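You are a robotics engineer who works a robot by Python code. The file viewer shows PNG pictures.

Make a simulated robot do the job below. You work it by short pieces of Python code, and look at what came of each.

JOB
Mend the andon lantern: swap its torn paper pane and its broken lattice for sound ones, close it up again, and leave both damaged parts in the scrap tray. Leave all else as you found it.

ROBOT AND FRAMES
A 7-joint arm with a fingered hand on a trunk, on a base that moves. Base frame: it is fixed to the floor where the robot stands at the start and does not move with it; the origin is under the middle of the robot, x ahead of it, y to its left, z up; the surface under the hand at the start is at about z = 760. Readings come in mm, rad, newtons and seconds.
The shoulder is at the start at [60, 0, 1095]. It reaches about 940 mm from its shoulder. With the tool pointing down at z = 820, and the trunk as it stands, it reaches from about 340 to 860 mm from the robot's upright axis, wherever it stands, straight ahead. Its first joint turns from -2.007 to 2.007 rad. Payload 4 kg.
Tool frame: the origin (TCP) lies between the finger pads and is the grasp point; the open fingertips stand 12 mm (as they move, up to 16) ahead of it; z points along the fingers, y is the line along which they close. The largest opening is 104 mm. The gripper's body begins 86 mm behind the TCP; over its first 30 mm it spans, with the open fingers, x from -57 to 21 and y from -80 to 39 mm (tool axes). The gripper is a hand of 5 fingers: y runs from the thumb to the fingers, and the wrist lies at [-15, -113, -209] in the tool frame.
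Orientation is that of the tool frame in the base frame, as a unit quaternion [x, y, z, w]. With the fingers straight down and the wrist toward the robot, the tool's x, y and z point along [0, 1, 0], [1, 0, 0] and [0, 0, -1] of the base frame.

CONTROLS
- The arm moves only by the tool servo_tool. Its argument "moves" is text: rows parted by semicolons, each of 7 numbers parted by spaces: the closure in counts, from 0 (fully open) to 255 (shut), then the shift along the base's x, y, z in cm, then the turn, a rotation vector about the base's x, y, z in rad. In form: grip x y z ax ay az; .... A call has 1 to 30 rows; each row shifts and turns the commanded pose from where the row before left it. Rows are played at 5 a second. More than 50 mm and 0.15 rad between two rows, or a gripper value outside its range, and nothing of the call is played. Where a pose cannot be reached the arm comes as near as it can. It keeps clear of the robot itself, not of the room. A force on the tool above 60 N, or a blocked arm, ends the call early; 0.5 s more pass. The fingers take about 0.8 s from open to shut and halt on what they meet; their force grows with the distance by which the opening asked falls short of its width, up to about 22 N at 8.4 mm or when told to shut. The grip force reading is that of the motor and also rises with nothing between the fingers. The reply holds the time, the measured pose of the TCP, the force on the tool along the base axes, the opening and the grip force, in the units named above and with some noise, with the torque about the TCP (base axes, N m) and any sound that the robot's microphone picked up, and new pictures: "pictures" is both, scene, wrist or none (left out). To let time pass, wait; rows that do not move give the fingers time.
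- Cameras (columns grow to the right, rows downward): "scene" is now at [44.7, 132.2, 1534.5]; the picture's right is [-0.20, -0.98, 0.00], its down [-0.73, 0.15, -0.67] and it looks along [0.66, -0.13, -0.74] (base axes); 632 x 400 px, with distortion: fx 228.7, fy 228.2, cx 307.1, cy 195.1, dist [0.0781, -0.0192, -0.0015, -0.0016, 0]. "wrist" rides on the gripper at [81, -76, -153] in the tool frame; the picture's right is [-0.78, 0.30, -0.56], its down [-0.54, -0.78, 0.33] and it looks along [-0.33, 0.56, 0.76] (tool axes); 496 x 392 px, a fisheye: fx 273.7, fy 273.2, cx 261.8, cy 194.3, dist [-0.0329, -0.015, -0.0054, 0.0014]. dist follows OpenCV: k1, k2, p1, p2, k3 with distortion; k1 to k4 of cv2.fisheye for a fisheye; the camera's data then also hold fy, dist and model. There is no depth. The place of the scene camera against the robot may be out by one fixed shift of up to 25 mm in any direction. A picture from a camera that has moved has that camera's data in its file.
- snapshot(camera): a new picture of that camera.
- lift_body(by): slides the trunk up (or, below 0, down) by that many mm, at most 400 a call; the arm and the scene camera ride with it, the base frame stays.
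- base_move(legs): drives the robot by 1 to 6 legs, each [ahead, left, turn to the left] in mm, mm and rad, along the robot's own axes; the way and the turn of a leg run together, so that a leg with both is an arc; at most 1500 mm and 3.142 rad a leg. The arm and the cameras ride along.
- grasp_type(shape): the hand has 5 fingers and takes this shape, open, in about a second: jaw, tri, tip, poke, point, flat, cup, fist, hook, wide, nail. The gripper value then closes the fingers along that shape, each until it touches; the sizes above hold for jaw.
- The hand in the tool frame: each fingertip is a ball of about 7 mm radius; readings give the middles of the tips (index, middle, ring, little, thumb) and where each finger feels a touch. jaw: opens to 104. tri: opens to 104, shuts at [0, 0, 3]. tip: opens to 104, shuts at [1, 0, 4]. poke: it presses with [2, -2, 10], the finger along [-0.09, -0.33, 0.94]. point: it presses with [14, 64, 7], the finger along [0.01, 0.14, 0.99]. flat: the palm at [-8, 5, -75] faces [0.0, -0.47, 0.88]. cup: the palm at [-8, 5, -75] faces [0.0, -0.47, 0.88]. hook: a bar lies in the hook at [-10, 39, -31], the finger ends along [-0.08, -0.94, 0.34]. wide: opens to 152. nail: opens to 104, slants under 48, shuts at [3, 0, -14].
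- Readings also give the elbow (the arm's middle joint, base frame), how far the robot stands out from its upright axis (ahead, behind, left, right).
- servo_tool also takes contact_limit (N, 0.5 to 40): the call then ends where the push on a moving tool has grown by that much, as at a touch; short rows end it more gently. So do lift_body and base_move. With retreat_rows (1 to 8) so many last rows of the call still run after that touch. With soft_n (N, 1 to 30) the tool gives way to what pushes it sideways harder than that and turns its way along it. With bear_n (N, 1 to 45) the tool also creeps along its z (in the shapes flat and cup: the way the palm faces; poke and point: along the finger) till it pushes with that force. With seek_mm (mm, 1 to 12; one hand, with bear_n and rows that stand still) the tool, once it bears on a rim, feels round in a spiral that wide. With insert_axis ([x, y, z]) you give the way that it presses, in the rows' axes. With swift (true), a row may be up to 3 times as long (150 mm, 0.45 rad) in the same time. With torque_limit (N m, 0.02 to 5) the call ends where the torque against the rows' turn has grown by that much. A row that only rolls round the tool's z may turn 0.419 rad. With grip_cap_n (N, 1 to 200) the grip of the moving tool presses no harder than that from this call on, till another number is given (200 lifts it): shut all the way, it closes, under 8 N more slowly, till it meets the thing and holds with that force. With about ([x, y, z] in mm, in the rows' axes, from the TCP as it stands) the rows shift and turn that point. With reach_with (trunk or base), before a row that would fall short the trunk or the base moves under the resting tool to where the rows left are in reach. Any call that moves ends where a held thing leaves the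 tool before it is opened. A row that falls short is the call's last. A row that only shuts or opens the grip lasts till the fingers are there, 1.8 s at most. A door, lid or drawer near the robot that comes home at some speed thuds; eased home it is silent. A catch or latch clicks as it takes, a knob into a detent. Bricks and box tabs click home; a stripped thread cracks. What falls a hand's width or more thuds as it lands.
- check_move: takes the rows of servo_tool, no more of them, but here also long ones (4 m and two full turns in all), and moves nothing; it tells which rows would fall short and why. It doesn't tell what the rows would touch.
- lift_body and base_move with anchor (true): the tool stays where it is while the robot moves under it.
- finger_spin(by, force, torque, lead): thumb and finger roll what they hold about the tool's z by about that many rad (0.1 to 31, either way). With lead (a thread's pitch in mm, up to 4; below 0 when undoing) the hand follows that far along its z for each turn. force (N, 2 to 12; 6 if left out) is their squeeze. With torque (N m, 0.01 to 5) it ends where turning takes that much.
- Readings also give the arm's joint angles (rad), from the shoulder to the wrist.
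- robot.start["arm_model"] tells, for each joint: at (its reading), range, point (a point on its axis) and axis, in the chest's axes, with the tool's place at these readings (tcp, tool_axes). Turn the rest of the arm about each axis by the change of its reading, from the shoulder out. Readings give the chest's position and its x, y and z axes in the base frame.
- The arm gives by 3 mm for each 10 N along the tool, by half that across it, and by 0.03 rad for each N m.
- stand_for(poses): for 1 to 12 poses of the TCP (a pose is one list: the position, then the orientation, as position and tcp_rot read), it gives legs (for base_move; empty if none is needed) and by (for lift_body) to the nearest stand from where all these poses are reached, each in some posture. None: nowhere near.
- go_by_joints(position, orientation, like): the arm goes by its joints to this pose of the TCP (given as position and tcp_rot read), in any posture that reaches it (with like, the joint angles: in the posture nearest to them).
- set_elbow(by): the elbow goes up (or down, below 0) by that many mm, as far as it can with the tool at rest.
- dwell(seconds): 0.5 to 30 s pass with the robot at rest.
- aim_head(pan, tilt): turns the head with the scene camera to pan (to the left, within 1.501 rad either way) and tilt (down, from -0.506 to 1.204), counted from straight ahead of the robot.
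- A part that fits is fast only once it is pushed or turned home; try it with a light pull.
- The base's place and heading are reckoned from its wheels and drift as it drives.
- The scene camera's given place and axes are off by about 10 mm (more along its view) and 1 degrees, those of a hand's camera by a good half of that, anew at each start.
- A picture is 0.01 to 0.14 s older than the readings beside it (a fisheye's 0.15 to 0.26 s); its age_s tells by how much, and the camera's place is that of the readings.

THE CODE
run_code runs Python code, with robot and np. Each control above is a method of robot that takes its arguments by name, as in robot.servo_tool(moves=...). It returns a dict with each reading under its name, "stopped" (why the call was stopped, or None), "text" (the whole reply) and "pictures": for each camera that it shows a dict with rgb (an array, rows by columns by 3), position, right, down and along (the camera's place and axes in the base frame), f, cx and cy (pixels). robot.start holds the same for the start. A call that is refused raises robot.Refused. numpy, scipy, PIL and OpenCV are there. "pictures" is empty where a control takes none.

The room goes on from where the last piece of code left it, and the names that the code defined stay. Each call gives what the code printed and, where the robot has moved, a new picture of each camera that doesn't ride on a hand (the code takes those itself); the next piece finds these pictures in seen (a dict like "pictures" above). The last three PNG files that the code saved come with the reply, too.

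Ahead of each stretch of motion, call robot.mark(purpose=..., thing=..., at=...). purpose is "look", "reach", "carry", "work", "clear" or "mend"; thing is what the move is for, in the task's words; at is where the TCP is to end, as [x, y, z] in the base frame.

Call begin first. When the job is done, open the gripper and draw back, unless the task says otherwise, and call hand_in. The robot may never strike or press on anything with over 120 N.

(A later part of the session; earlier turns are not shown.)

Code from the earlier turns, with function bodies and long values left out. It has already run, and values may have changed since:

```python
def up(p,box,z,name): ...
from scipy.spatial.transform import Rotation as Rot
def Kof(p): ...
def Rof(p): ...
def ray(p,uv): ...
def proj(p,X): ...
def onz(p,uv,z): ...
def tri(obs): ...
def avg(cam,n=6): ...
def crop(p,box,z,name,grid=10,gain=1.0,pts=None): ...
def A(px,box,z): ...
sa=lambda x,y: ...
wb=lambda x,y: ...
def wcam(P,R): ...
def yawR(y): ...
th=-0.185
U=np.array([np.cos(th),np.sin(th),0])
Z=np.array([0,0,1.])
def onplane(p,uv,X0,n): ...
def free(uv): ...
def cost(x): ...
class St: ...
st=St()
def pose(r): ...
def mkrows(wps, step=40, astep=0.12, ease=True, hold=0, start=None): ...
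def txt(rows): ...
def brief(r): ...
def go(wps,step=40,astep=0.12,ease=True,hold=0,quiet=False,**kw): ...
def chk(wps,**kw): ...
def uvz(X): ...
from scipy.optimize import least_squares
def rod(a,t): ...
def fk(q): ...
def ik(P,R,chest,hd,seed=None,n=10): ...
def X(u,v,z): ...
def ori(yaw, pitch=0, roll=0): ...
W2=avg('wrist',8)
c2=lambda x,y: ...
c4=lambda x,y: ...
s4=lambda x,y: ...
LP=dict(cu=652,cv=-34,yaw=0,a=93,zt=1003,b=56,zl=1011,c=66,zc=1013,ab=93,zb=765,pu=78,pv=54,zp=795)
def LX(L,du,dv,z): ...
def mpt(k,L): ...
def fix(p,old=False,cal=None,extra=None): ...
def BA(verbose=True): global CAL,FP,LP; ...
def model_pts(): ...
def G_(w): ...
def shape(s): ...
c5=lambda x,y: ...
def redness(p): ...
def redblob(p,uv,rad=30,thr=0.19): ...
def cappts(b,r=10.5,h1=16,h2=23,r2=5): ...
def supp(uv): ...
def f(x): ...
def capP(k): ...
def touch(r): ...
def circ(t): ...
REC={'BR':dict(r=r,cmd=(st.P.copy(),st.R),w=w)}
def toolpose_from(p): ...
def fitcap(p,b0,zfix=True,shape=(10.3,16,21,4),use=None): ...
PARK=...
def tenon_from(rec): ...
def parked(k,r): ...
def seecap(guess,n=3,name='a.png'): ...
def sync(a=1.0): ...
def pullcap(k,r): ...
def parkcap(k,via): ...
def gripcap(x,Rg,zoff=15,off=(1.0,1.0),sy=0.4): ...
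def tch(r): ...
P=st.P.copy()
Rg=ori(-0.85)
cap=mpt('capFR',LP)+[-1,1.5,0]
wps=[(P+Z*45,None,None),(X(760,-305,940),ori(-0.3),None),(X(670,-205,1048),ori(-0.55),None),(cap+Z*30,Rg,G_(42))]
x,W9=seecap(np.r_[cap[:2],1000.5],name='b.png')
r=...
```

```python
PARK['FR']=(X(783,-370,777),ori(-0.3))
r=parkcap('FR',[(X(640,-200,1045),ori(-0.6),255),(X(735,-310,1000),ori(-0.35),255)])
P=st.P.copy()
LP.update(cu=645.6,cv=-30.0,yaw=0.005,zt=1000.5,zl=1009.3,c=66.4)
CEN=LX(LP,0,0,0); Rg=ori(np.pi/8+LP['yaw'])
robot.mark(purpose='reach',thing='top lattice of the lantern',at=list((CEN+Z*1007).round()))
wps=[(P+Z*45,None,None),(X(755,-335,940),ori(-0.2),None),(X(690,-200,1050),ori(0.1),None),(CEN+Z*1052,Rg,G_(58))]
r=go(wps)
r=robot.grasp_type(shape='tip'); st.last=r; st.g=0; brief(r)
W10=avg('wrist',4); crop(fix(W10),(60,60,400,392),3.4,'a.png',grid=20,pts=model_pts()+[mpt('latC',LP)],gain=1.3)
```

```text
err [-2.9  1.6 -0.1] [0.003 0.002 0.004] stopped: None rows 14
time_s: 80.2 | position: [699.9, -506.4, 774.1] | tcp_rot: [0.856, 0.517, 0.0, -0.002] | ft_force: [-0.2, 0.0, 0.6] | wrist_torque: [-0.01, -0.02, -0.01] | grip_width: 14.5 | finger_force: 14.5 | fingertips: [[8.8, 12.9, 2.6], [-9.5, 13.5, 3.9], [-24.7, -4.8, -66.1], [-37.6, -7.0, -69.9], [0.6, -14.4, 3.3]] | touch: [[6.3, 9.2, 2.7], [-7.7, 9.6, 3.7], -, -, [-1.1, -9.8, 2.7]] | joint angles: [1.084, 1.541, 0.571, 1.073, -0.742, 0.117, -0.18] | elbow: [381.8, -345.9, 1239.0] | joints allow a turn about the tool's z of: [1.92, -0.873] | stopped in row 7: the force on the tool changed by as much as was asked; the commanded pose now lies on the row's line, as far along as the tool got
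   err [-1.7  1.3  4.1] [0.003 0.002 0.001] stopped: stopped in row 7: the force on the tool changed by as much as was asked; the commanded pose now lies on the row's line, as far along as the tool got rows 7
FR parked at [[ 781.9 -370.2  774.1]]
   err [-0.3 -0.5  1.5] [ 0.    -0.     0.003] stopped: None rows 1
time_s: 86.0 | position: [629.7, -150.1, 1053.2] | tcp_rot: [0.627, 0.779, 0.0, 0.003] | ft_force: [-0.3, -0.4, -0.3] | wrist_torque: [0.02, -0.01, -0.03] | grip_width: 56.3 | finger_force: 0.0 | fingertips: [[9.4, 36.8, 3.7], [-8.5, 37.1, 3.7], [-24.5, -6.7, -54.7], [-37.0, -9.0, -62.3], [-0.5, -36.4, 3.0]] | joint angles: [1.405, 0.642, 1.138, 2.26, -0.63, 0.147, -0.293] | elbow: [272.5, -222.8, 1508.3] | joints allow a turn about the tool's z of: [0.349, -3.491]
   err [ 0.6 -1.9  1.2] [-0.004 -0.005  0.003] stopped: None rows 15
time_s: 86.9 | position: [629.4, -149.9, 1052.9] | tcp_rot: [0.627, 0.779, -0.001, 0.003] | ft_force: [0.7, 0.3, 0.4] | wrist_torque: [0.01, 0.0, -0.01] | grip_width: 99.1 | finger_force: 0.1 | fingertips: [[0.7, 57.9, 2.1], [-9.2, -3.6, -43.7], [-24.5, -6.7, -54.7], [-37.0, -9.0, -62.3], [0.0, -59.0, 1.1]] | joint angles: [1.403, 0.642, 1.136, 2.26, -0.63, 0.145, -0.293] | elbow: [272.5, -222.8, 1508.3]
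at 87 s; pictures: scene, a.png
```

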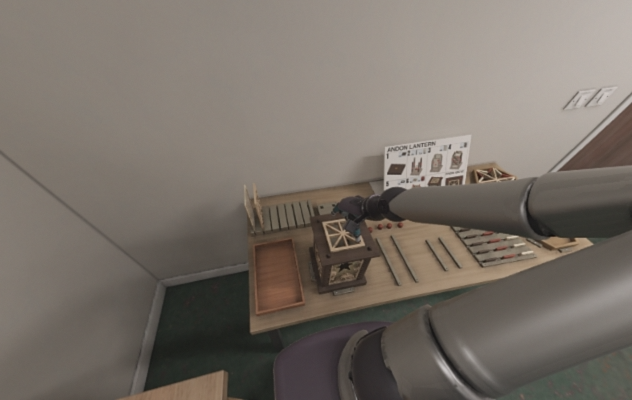

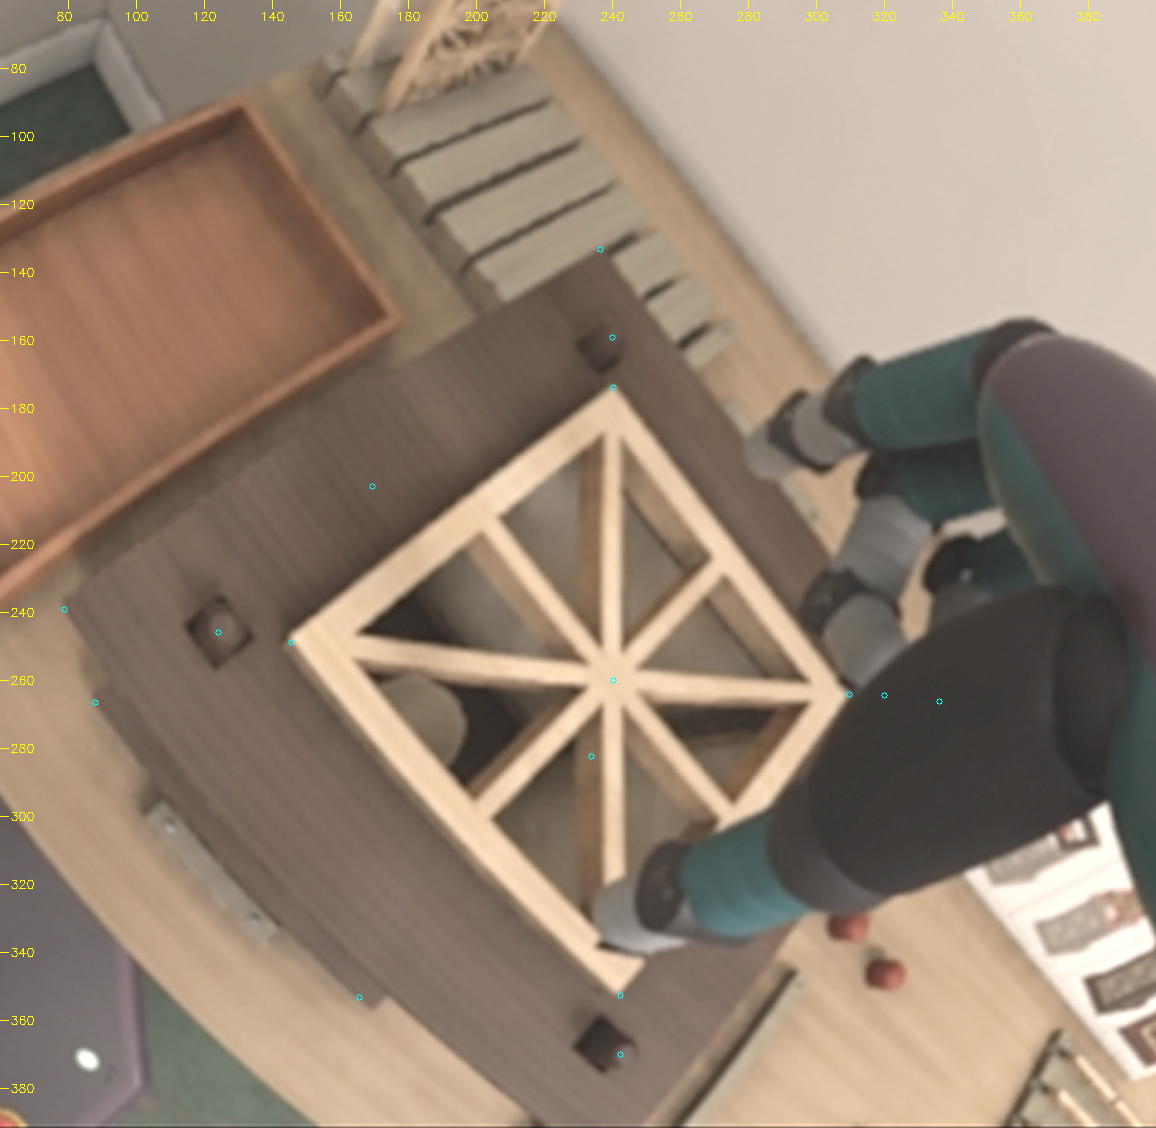

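```python
p=fix(W10); pts=onz(p,[c5(612,679),c5(290,642),c5(612,386),c5(619,993)],1009.3); print(uvz(pts))
sync(0.5)
hub=pts[0].copy(); Pg=np.r_[hub[:2],1006.5]-Rg.apply([0.4,0,0])
r=go([(Pg+Z*26,Rg,G_(54))],step=12,hold=1,quiet=True)
r=go([(Pg,Rg,G_(54))],step=9,contact_limit=3)
w=avg('wrist',2); crop(fix(w),(150,130,400,380),4,'b.png',grid=20,gain=1.2)
if not r['stopped']:
    r=go([(None,None,255)],hold=4,grip_cap_n=14)
w=avg('wrist',3); crop(fix(w),(150,130,400,380),4,'a.png',grid=20,gain=1.2)
```

```text
[[ 645.4  -29.5 1009.3]
 [ 590.    25.2 1009.3]
 [ 700.4   26.  1009.3]
 [ 590.9  -84.6 1009.3]]
   err [-0.9 -0.8  0.6] [-0.005 -0.003  0.003] stopped: None rows 4
time_s: 90.0 | position: [629.1, -150.4, 1005.6] | tcp_rot: [0.627, 0.779, -0.001, 0.003] | ft_force: [0.8, -0.4, 0.3] | wrist_torque: [0.0, 0.01, -0.03] | grip_width: 52.9 | finger_force: 0.0 | fingertips: [[0.5, 33.7, 4.2], [-9.8, -4.1, -47.0], [-24.5, -6.7, -54.7], [-35.9, -8.4, -61.2], [-0.6, -35.1, 3.1]] | joint angles: [1.201, 0.686, 0.873, 2.262, -0.668, -0.017, -0.297] | elbow: [319.9, -233.3, 1497.2] | joints allow a turn about the tool's z of: [1.047, -3.491]
   err [ 0.1 -2.3 -0.9] [-0.005 -0.003  0.003] stopped: None rows 4
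time_s: 91.8 | position: [630.6, -149.0, 1007.2] | tcp_rot: [0.627, 0.779, 0.0, 0.003] | ft_force: [1.0, 1.0, 2.7] | mean force: [0.03, 0.43, 0.38] | wrist_torque: [0.02, -0.01, 0.03] | grip_width: 11.4 | finger_force: 0.0 | fingertips: [[0.0, 18.1, 6.1], [-9.8, -4.1, -47.0], [-24.5, -6.7, -54.7], [-35.9, -8.4, -61.2], [-0.4, -23.4, 4.1]] | touch: [[-0.2, 17.9, 4.9], -, -, -, [-0.3, -20.5, 4.4]] | joint angles: [1.201, 0.684, 0.874, 2.262, -0.668, -0.017, -0.297] | elbow: [319.4, -231.8, 1500.1] | joints allow a turn about the tool's z of: [1.047, -3.491]
   err [ 1.6 -0.9  0.7] [-0.004 -0.005  0.003] stopped: None rows 5
at 92 s; pictures: scene, b.png, a.png
```

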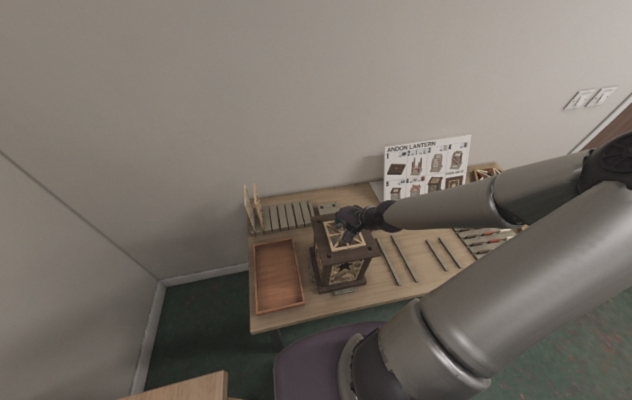

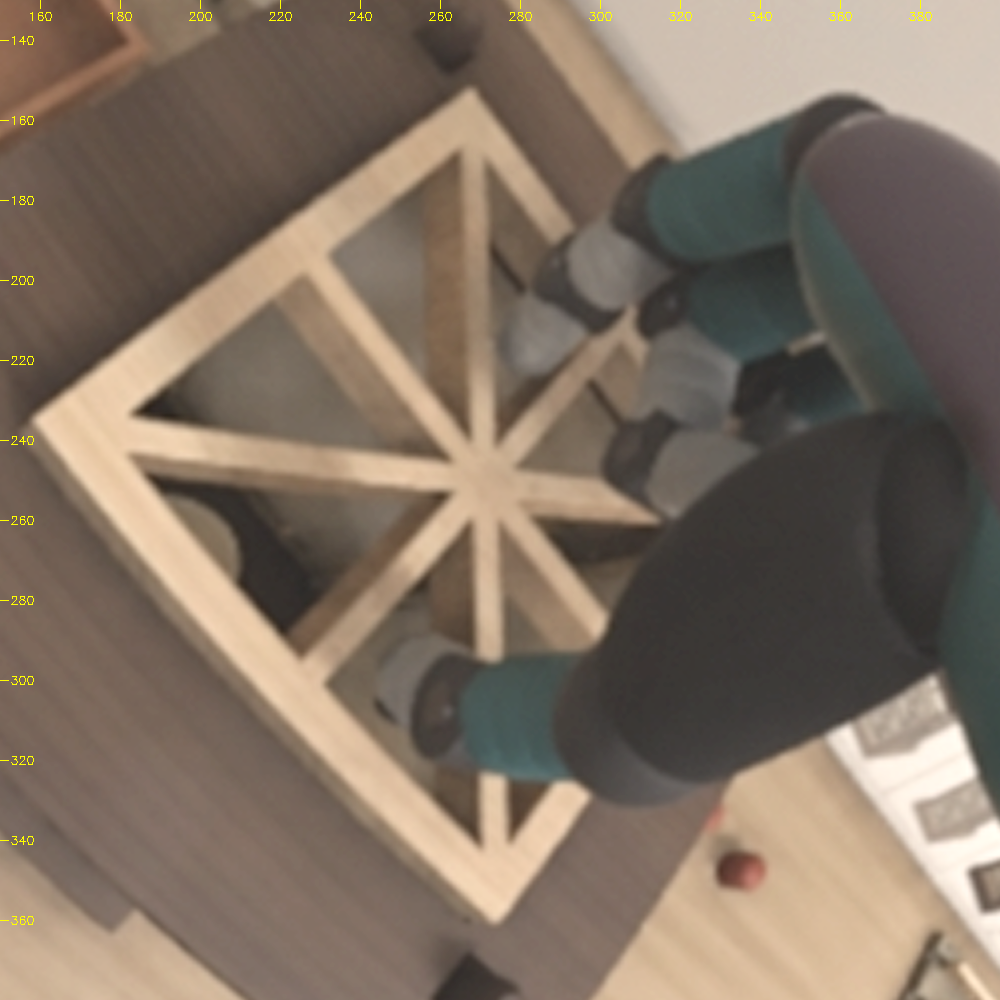

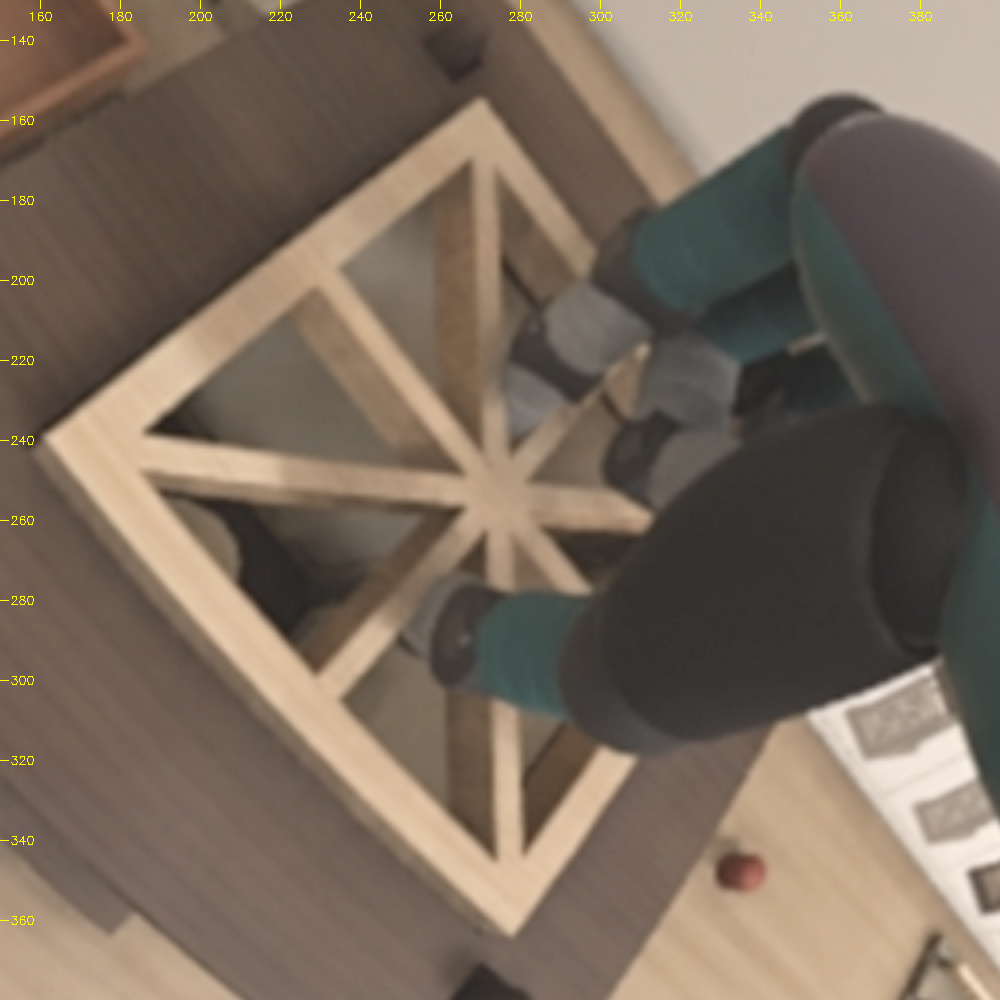

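```python
WL0=w; REC['lat']=dict(r=r,w=w,cmd=(st.P.copy(),st.R))
robot.mark(purpose='carry',thing='top lattice, to the short rests',at=list(X(617,-474,776).round()))
r=go([(st.P+[0,0,14],None,255)],step=5,contact_limit=8)
w=avg('wrist',3); crop(fix(w),(150,130,400,380),4,'a.png',grid=20,gain=1.2)
```

```text
time_s: 93.2 | position: [629.9, -150.7, 1021.8] | tcp_rot: [0.627, 0.779, -0.001, 0.003] | ft_force: [-0.5, 0.0, 1.0] | wrist_torque: [0.01, 0.01, 0.0] | grip_width: 0.2 | finger_force: 13.9 | fingertips: [[0.4, 13.0, 6.2], [-9.3, -4.2, -51.4], [-24.2, -7.9, -60.6], [-36.0, -7.9, -65.7], [-1.5, -19.6, 4.4]] | touch: [[0.2, 11.8, 6.3], -, -, -, [-1.2, -17.8, 3.5]] | joint angles: [1.26, 0.668, 0.951, 2.264, -0.661, 0.033, -0.291] | elbow: [306.3, -230.4, 1504.6] | joints allow a turn about the tool's z of: [1.047, -3.491]
   err [ 0.9 -2.6  1.3] [-0.005 -0.003  0.003] stopped: None rows 4
at 93 s; pictures: scene, a.png
```

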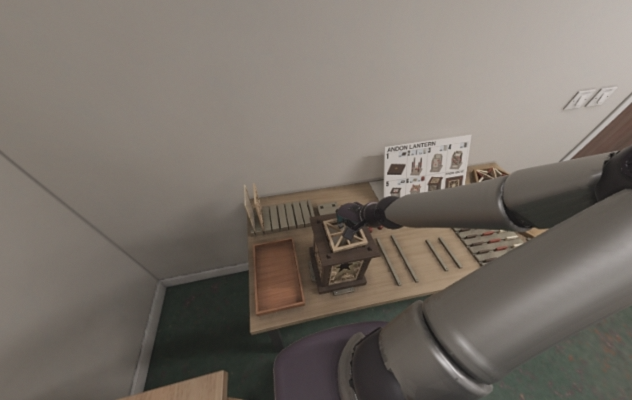

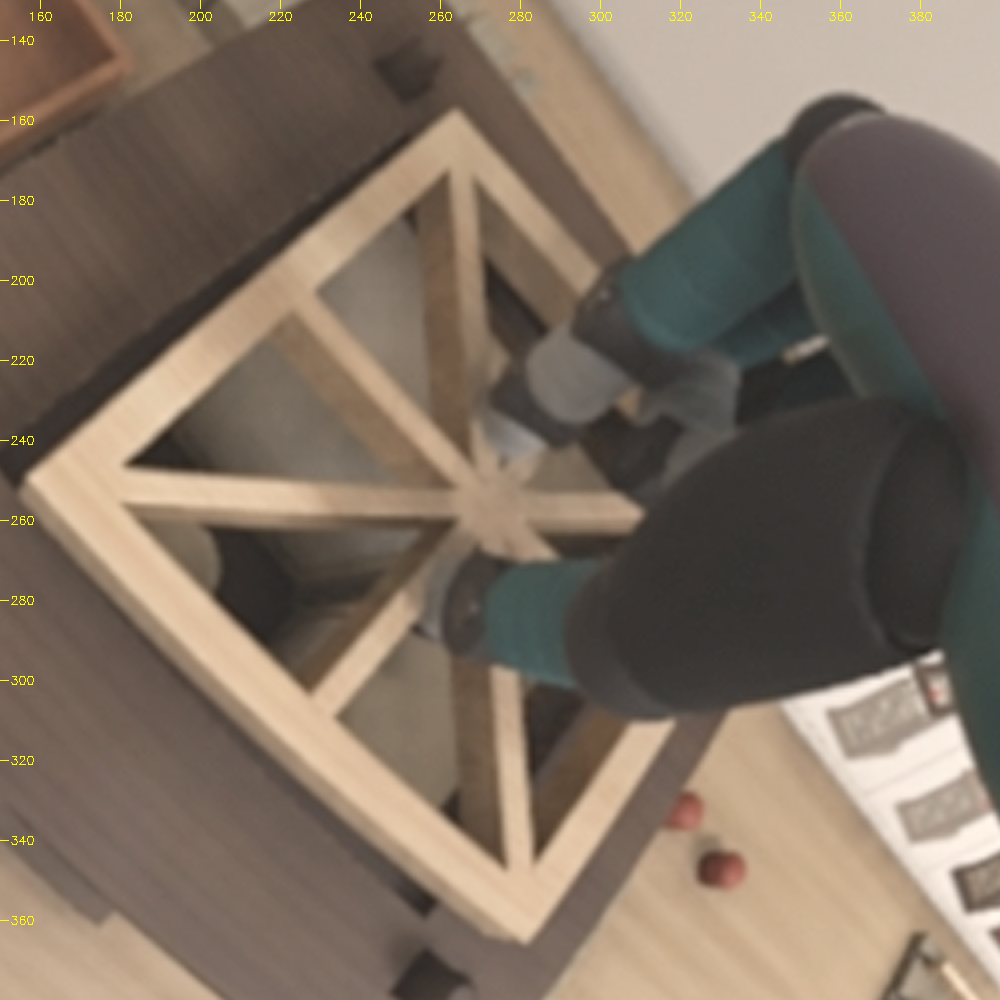

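```python
cl=lambda x,y:A((x,y),(150,130),4)
def fitpose(p,mp,uv,P,R,pri=(20,20,20,.3,.3,.3)):
    mp=np.array(mp,float);uv=np.array(uv,float)
    f=lambda x:np.r_[(proj(p,P+x[:3]+(Rot.from_rotvec(x[3:])*R).apply(mp))-uv).ravel()/0.5,x/np.array(pri)]
    o=least_squares(f,np.zeros(6)); return P+o.x[:3],Rot.from_rotvec(o.x[3:])*R,(o.fun[:-6]*.5).round(1)
RT=Rot.from_rotvec([0,0,th])
def uvrot(R): return (RT.inv()*R).as_rotvec().round(3)
b=55.1; LM=[(-b,b,0),(b,b,0),(-b,-b,0),(0,0,0)]
a=fitpose(fix(WL0),LM,[cl(41,438),cl(481,96),cl(516,937),cl(498,494)],CEN+Z*1009.3,RT); print('seated',uvz(a[0]),uvrot(a[1]),a[2])
a=fitpose(fix(w),LM,[cl(25,478),cl(456,108),cl(529,940),cl(488,510)],CEN+Z*1022,RT); print('held',uvz(a[0]),uvrot(a[1]),a[2])
P,R=toolpose_from(w); relP=R.inv().apply(a[0]-P); relR=R.inv()*a[1]; print(relP)
Rs=RT*relR.inv(); print((Rs*R.inv()).as_rotvec())
```

```text
seated [[ 646.2  -31.6 1009.2]] [-0.019 -0.003  0.002] [ 0.1  0.1 -0.2  0.1 -0.2  0.2  0.3 -0.3]
held [[ 643.9  -31.4 1020.2]] [-0.078 -0.029  0.041] [ 0.5  0.4 -0.4  0.2 -0.6  0.9  0.4 -1.4]
[ 0.5057514  -3.18453603 -0.81535658]
[ 0.0815916   0.01398873 -0.04130448]
at 93 s; pictures: none, as the robot has not moved
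```

```python
def tool_for(Pobj,Robj,rel): 
    R=Robj*rel[1].inv(); return Pobj-R.apply(rel[0]),R
rel=(relP,relR)
Pt,Rt=tool_for(X(619,-474,812),RT,rel)
wps=[(st.P+Z*30,Rt,255),(X(635,-200,1050),Rt,255),(X(622,-420,940),Rt,255),(Pt,Rt,255)]
r=go(wps,step=35)
w=avg('wrist',3); s=avg('scene',3); crop(fix(w),(60,60,400,392),3.4,'a.png',grid=20,gain=1.1)
```

```text
time_s: 98.2 | position: [524.4, -581.0, 812.4] | tcp_rot: [0.641, 0.766, 0.029, -0.027] | ft_force: [0.0, 0.5, 0.3] | wrist_torque: [-0.03, 0.03, -0.01] | grip_width: 0.2 | finger_force: 13.7 | fingertips: [[0.5, 12.3, 5.8], [-9.6, -2.8, -59.0], [-25.4, -3.3, -66.0], [-37.3, -6.9, -69.7], [-1.5, -19.6, 4.4]] | touch: [[-0.3, 12.2, 5.5], -, -, -, [-1.6, -17.6, 3.8]] | joint angles: [1.482, 1.759, 1.164, 0.66, -0.635, 1.089, -1.485] | elbow: [244.7, -357.1, 1155.1] | joints allow a turn about the tool's z of: [3.142, -0.175]
   err [-0.1 -1.3  1.2] [ 0.001 -0.008  0.003] stopped: None rows 18
at 98 s; pictures: scene, a.png
```

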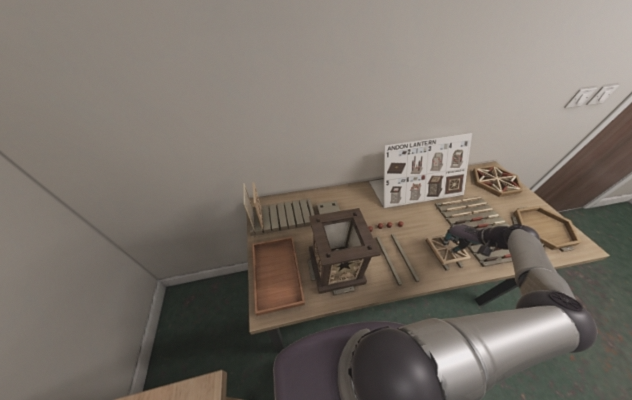

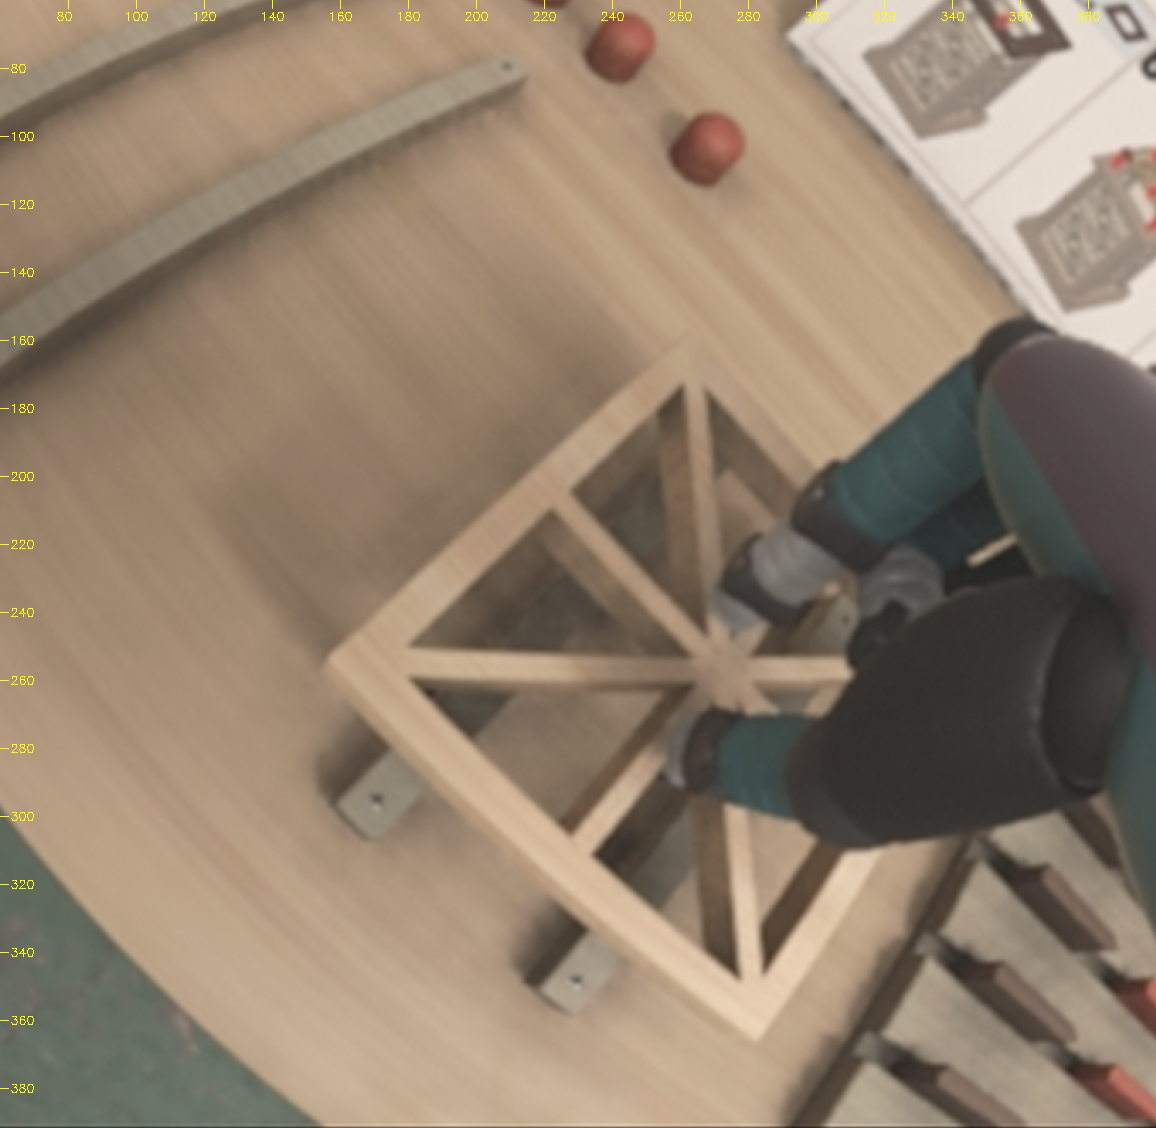

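```python
p=fix(w)
print('screws',uvz(onz(p,[c5(377,800),c5(576,981),c5(846,620),c5(506,66)],768)))
a=fitpose(p,LM,[c5(326,660),c5(688,336),c5(758,1041),c5(722,671)],X(619,-474,812),RT); print('held',uvz(a[0]),uvrot(a[1]),a[2])
P,R=toolpose_from(w); rel=(R.inv().apply(a[0]-P),R.inv()*a[1])
sc_=uvz(onz(p,[c5(377,800),c5(576,981)],768)); vc=sc_[:,1].mean(); print(vc)
crop(fix(s),(300,195,400,300),9,'a.png',gain=1.4)
```

```text
screws [[ 559.7 -449.9  768. ]
 [ 559.8 -511.   768. ]
 [ 687.8 -510.3  768. ]
 [ 736.7 -311.4  768. ]]
held [[ 619.8 -476.5  811.2]] [-0.065 -0.055  0.009] [ 0.2  0.  -0.1 -0.  -0.1  0.2 -0.1 -0.2]
-480.45
at 98 s; pictures: a.png
```

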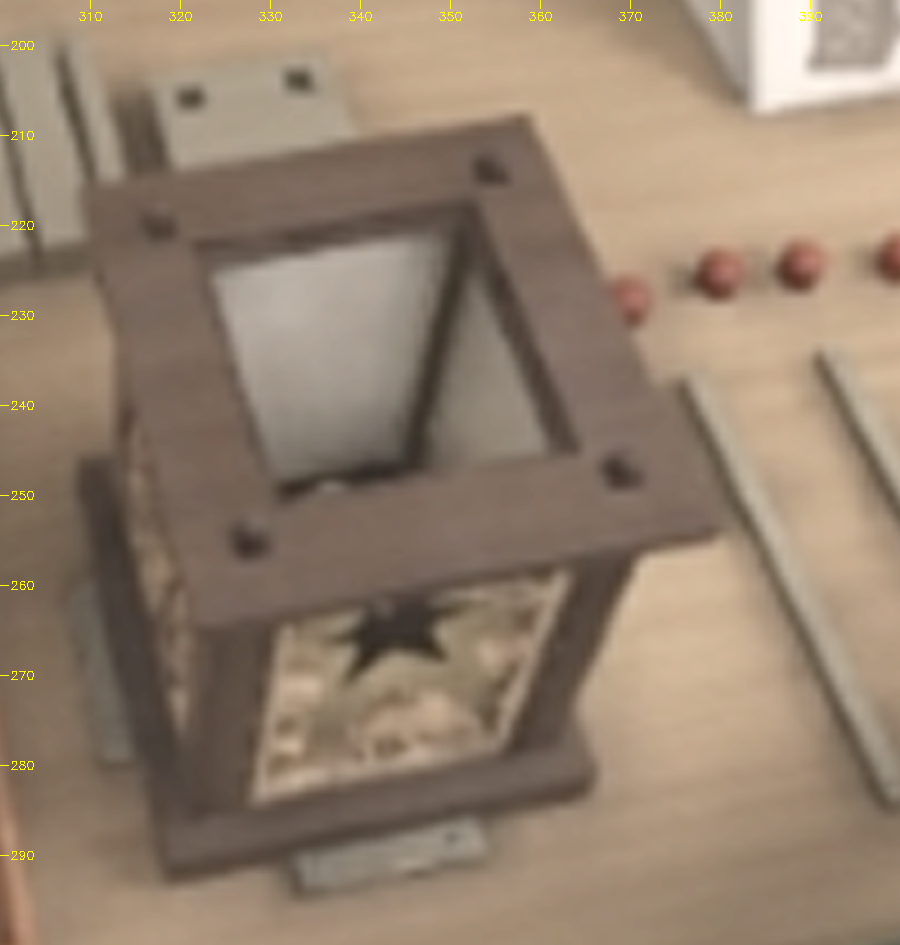

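```python
Pt,Rt=tool_for(X(623,-480,780),RT,rel); sync(0.5)
r=go([(Pt+Z*10,Rt,255),(Pt-Z*6,Rt,255)],step=6,astep=0.04,contact_limit=3.5)
w=avg('wrist',2); crop(fix(w),(150,130,400,380),4,'b.png',grid=20,gain=1.2)
```

```text
time_s: 100.3 | position: [528.4, -585.9, 786.6] | tcp_rot: [0.645, 0.761, 0.038, -0.066] | ft_force: [-0.2, -0.3, 0.4] | wrist_torque: [-0.07, -0.03, -0.01] | grip_width: 0.2 | finger_force: 14.3 | fingertips: [[0.5, 12.3, 5.8], [-9.6, -2.8, -59.0], [-25.4, -3.3, -66.0], [-37.3, -6.9, -69.7], [-2.0, -18.8, 5.2]] | touch: [[-0.2, 11.1, 5.3], -, -, -, [-1.9, -17.5, 4.6]] | joint angles: [1.326, 1.838, 1.162, 0.361, -0.599, 1.23, -1.522] | elbow: [297.1, -352.0, 1129.8] | joints allow a turn about the tool's z of: [2.967, 0.0] | stopped in row 7: the force on the tool changed by as much as was asked; the commanded pose now lies on the row's line, as far along as the tool got
   err [ 0.8 -0.2 12.7] [-0.008  0.005 -0.   ] stopped: stopped in row 7: the force on the tool changed by as much as was asked; the commanded pose now lies on the row's line, as far along as the tool got rows 8
at 100 s; pictures: scene, b.png
```

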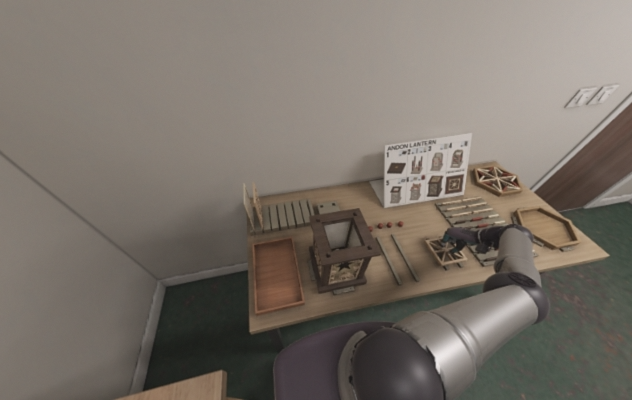

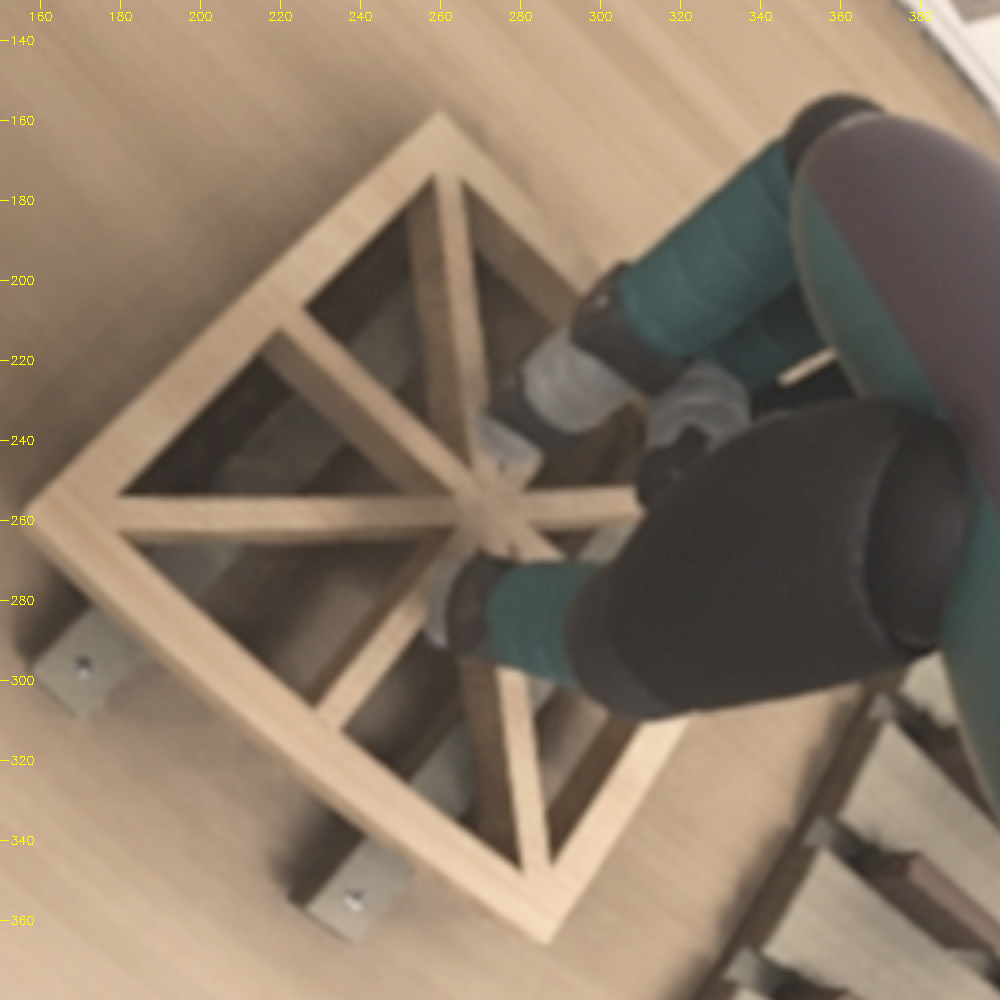

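```python
p2=fix(w)
a=fitpose(p2,LM,[cl(23,512),cl(441,108),cl(548,945),cl(488,512)],X(623,-480,786),RT); print('held',uvz(a[0]),uvrot(a[1]),a[2])
for u1,u2 in ((c5(377,800),cl(84,667)),(c5(576,981),cl(356,899))):
    t=tri([(p,u1),(p2,u2)]); print(uvz(t[0]),t[1])
```

```text
held [[ 623.  -481.4  787.6]] [0.038 0.032 0.036] [ 0.2  0.1 -0.5  0.1 -0.5  0.3  0.8 -0.5]
[[ 559.7 -450.9  764.5]] [array([0.1, 1.1]), array([-0.2, -1.3])]
[[ 559.2 -511.2  770. ]] [array([0.8, 1. ]), array([-0.8, -1.1])]
at 100 s; pictures: none, as the robot has not moved
```

```python
robot.mark(purpose='clear',thing='top lattice',at=list((st.P+Z*50).round()))
r=go([(st.P-Z*2,None,G_(48))],hold=2)
w=avg('wrist',2); crop(fix(w),(150,130,400,380),4,'b.png',grid=20,gain=1.2)
r=go([(st.P+Z*45,None,G_(48))],step=18)
WLp=avg('wrist',3); crop(fix(WLp),(150,130,400,380),4,'a.png',grid=20,gain=1.2)
```

```text
time_s: 101.5 | position: [528.3, -583.5, 782.6] | tcp_rot: [0.645, 0.76, 0.041, -0.066] | ft_force: [0.5, -0.2, -0.9] | mean force: [-0.24, -0.02, 0.82] | wrist_torque: [-0.03, 0.03, -0.01] | grip_width: 50.9 | finger_force: 0.2 | fingertips: [[-0.4, 31.7, 4.0], [-8.6, -4.3, -46.9], [-24.5, -5.3, -56.9], [-36.8, -8.2, -62.6], [-0.7, -32.9, 2.5]] | joint angles: [1.323, 1.843, 1.162, 0.353, -0.597, 1.232, -1.524] | elbow: [299.7, -351.1, 1125.0] | joints allow a turn about the tool's z of: [2.967, 0.0]
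   err [-0.1  2.4 -2. ] [ 0.005 -0.004 -0.002] stopped: None rows 3
time_s: 102.8 | position: [527.5, -585.5, 828.5] | tcp_rot: [0.645, 0.76, 0.041, -0.066] | ft_force: [-0.7, 0.5, -0.1] | wrist_torque: [-0.05, 0.03, 0.05] | grip_width: 49.2 | finger_force: 0.0 | fingertips: [[-0.5, 30.0, 4.3], [-8.6, -4.3, -46.9], [-24.6, -6.1, -55.9], [-36.2, -8.2, -61.9], [-0.7, -32.9, 2.5]] | joint angles: [1.389, 1.768, 1.157, 0.496, -0.613, 1.213, -1.454] | elbow: [276.6, -358.4, 1163.9] | joints allow a turn about the tool's z of: [2.967, -0.175]
   err [-0.9  0.4 -1.1] [ 0.005 -0.004 -0.002] stopped: None rows 4
at 103 s; pictures: scene, b.png, a.png
```

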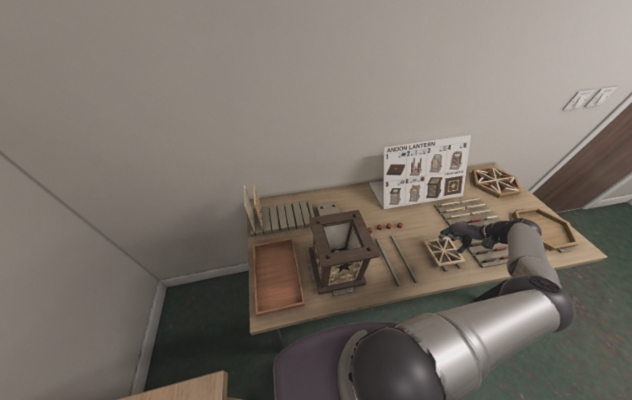

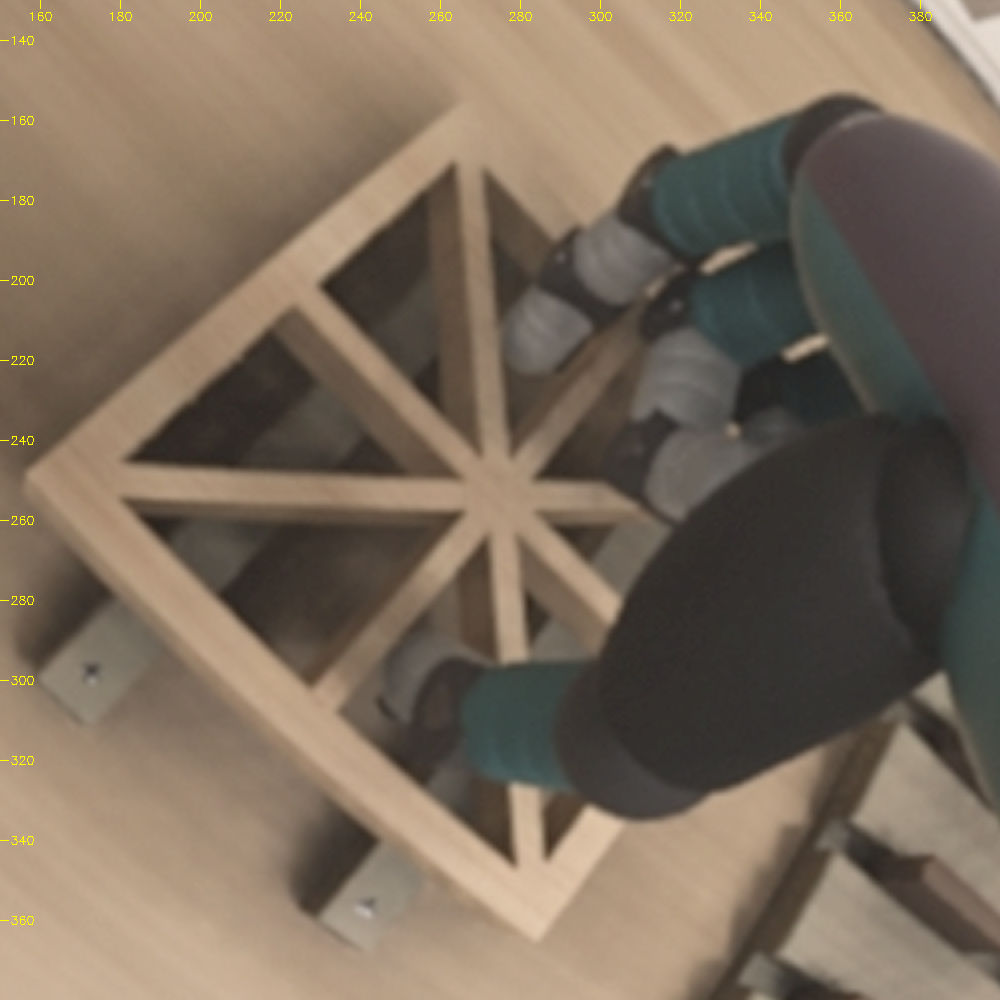

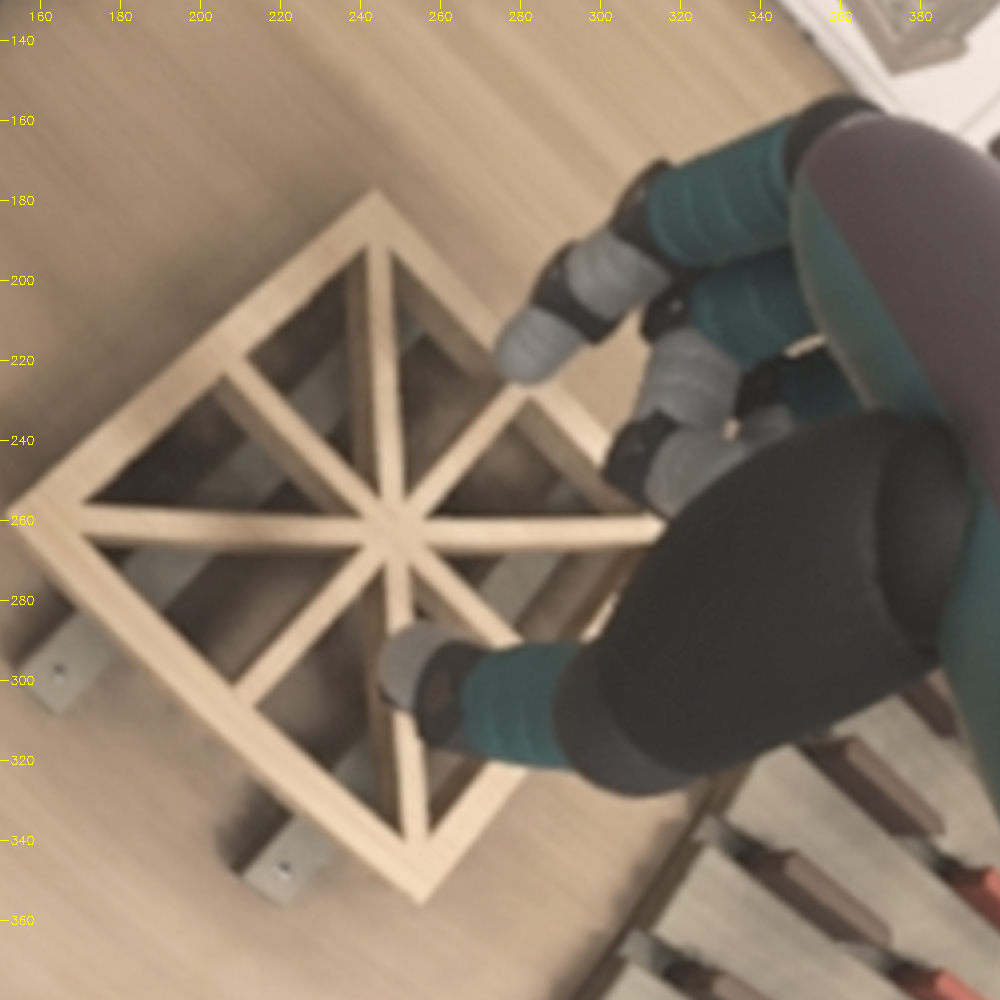

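```python
a=fitpose(fix(WLp),LM,[cl(4,513),cl(376,188),cl(421,906),cl(392,530)],X(623,-480,784),RT); print('parked lattice',uvz(a[0]),uvrot(a[1]),a[2]); REC['lat']['park']=a
sync(0.5)
Rg=ori(LP['yaw']); Pf=LX(LP,-71,2,999)
wps=[(X(600,-400,950),ori(0.3),None),(X(580,-200,1050),ori(0.1),None),(Pf+Z*48,Rg,G_(70))]
chk(wps); chk(wps+[(Pf,Rg,None)])
chk(wps+[(LX(LP,-77,0,1220),Rg,None)])
print(ik(Pf,Rg,np.array(st.last['chest position']),-0.187,n=5)[0])
```

```text
parked lattice [[ 623.6 -478.   789.3]] [-0.029 -0.012 -0.023] [-0.3 -0.  -0.1  0.1 -0.1 -0.2  0.5  0.2]
15 every row is in reach
fingertips at the last pose, as now bent (base frame): [[590.0, -139.0, 1042.0], [554.0, -141.0, 1093.0], [548.0, -157.0, 1102.0], [545.0, -168.0, 1108.0], [527.0, -127.0, 1043.0]]
17 every row is in reach
fingertips at the last pose, as now bent (base frame): [[590.0, -139.0, 994.0], [554.0, -141.0, 1045.0], [548.0, -157.0, 1054.0], [545.0, -168.0, 1060.0], [527.0, -128.0, 995.0]]
23 every row is in reach
fingertips at the last pose, as now bent (base frame): [[584.0, -140.0, 1215.0], [548.0, -141.0, 1266.0], [542.0, -158.0, 1275.0], [539.0, -168.0, 1281.0], [521.0, -128.0, 1216.0]]
(np.float64(0.0), np.float64(0.09900670180843996), array([-0.74459133,  1.01740184, -1.23801158,  2.5538933 ,  2.20980944,
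        1.14616954, -2.07020474]))
at 103 s; pictures: scene
```

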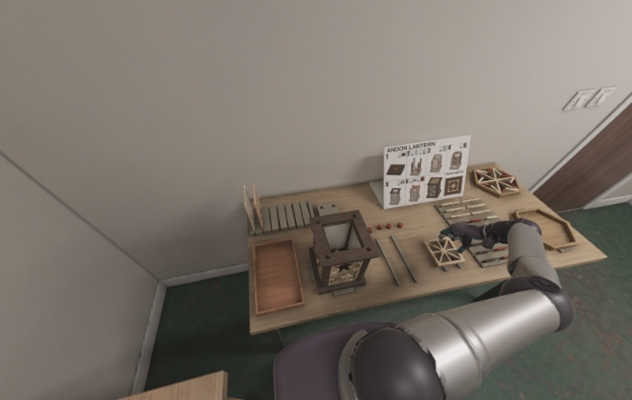

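```python
robot.mark(purpose='reach',thing='top frame of the lantern',at=list(Pf.round()))
shape('jaw')
r=go(wps)
W11=avg('wrist',5); crop(fix(W11),(100,20,440,352),3.4,'a.png',grid=20,pts=model_pts()[:12],gain=1.5)
```

```text
time_s: 103.7 | position: [527.5, -585.5, 828.3] | tcp_rot: [0.645, 0.76, 0.041, -0.066] | ft_force: [0.3, 1.0, -0.6] | wrist_torque: [0.0, -0.01, 0.05] | grip_width: 94.1 | finger_force: 0.0 | fingertips: [[6.5, 55.8, 4.1], [-11.5, 52.3, 4.4], [-27.3, 51.1, 2.3], [-43.9, 50.5, -14.3], [-0.5, -58.2, 1.7]] | joint angles: [1.388, 1.768, 1.159, 0.492, -0.613, 1.215, -1.456] | elbow: [276.6, -358.4, 1163.9]
time_s: 108.1 | position: [561.9, -132.4, 1050.4] | tcp_rot: [0.768, 0.64, 0.002, -0.001] | ft_force: [0.0, 0.4, 0.3] | wrist_torque: [-0.02, -0.01, 0.0] | grip_width: 70.4 | finger_force: 0.1 | fingertips: [[6.6, 41.8, 4.4], [-11.0, 42.5, 4.7], [-27.1, 42.8, 0.4], [-41.9, 42.3, -12.2], [0.5, -41.8, 2.7]] | joint angles: [1.395, 0.276, 1.042, 2.545, -0.223, -0.145, -0.22] | elbow: [277.6, -109.6, 1564.0] | joints allow a turn about the tool's z of: [0.175, -4.014]
   err [2.3 1.2 3.4] [ 0.004 -0.002 -0.001] stopped: None rows 15
at 108 s; pictures: scene, a.png
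```

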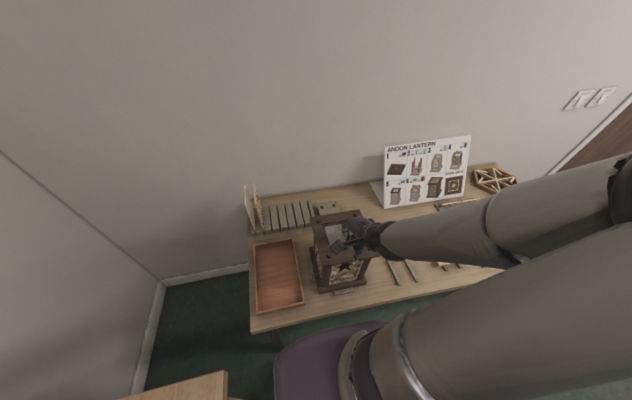

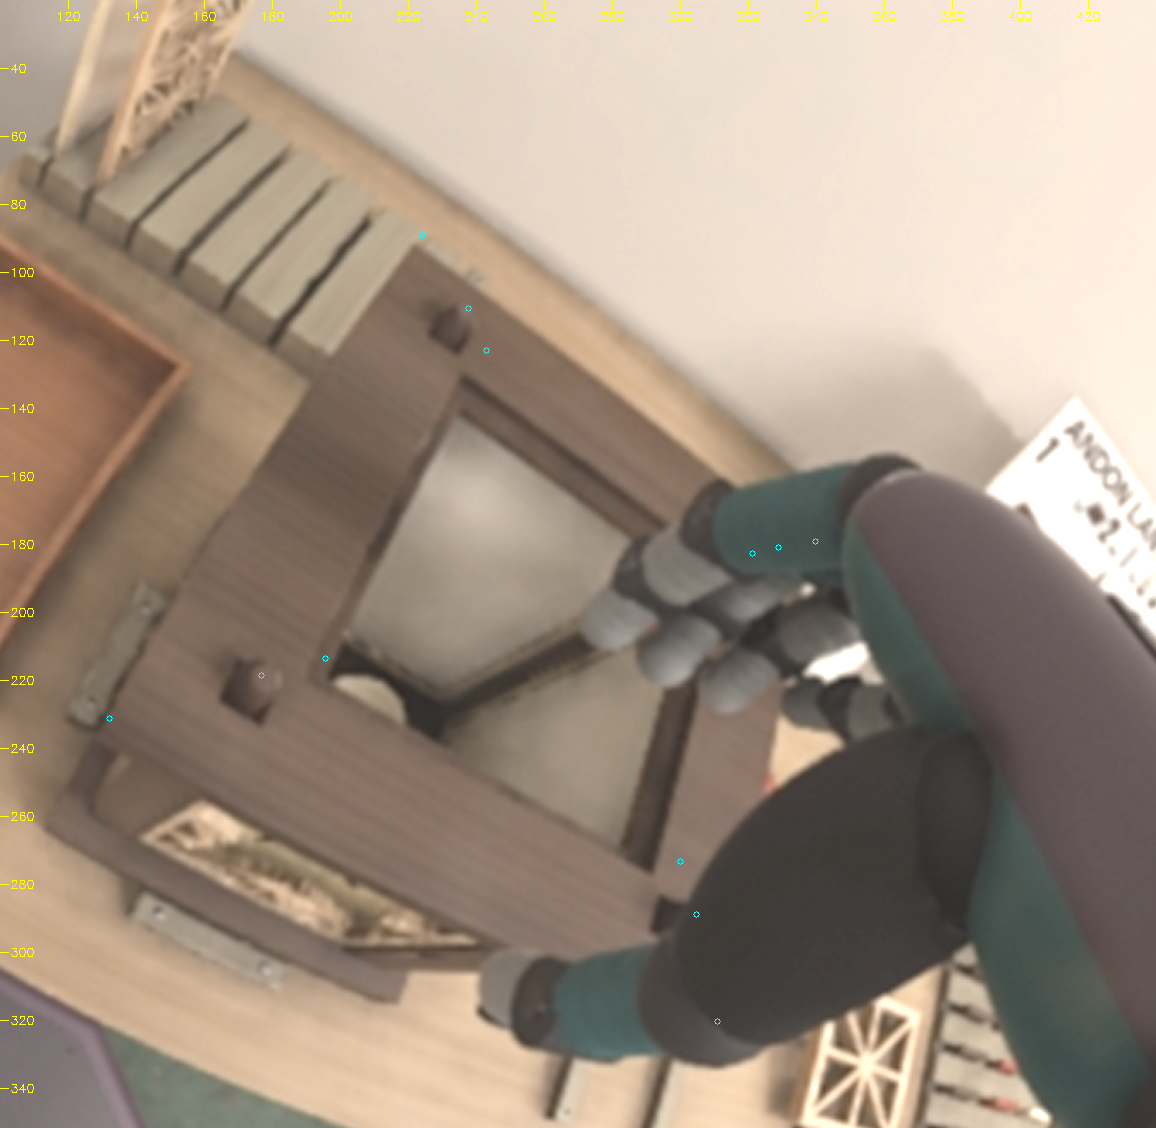

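```python
c11=lambda x,y:A((x,y),(100,20),3.4)
p=fix(W11)
print(uvz(onz(p,[c11(461,372),c11(654,875),c11(306,672),c11(416,243),c11(100,731),c11(220,700),c11(262,725),c11(430,333),c11(461,355),c11(652,928),c11(660,895)],1000.5)))
crop(p,(200,85,320,205),9,'a.png',grid=10,gain=1.9)
crop(p,(110,190,230,310),9,'b.png',grid=10,gain=1.9)
# thickness from the low early view
p2=fix(W2,True); d=A((66,80),(295,20),7); e=A((33,108),(295,20),7)
F=mpt('topFL',LP); print(onplane(p2,[d,e],F,U).round(1))
```

```text
[[ 695.7   27.4 1000.5]
 [ 587.4  -84.6 1000.5]
 [ 588.6   26.  1000.5]
 [ 731.1   61.6 1000.5]
 [ 550.6   61.2 1000.5]
 [ 571.5   40.8 1000.5]
 [ 571.6   29.7 1000.5]
 [ 701.4   41.6 1000.5]
 [ 701.5   30.  1000.5]
 [ 572.9  -88.9 1000.5]
 [ 582.8  -88.5 1000.5]]
[[555.4 -44.7 998. ]
 [555.5 -43.9 987.9]]
at 108 s; pictures: a.png, b.png
```

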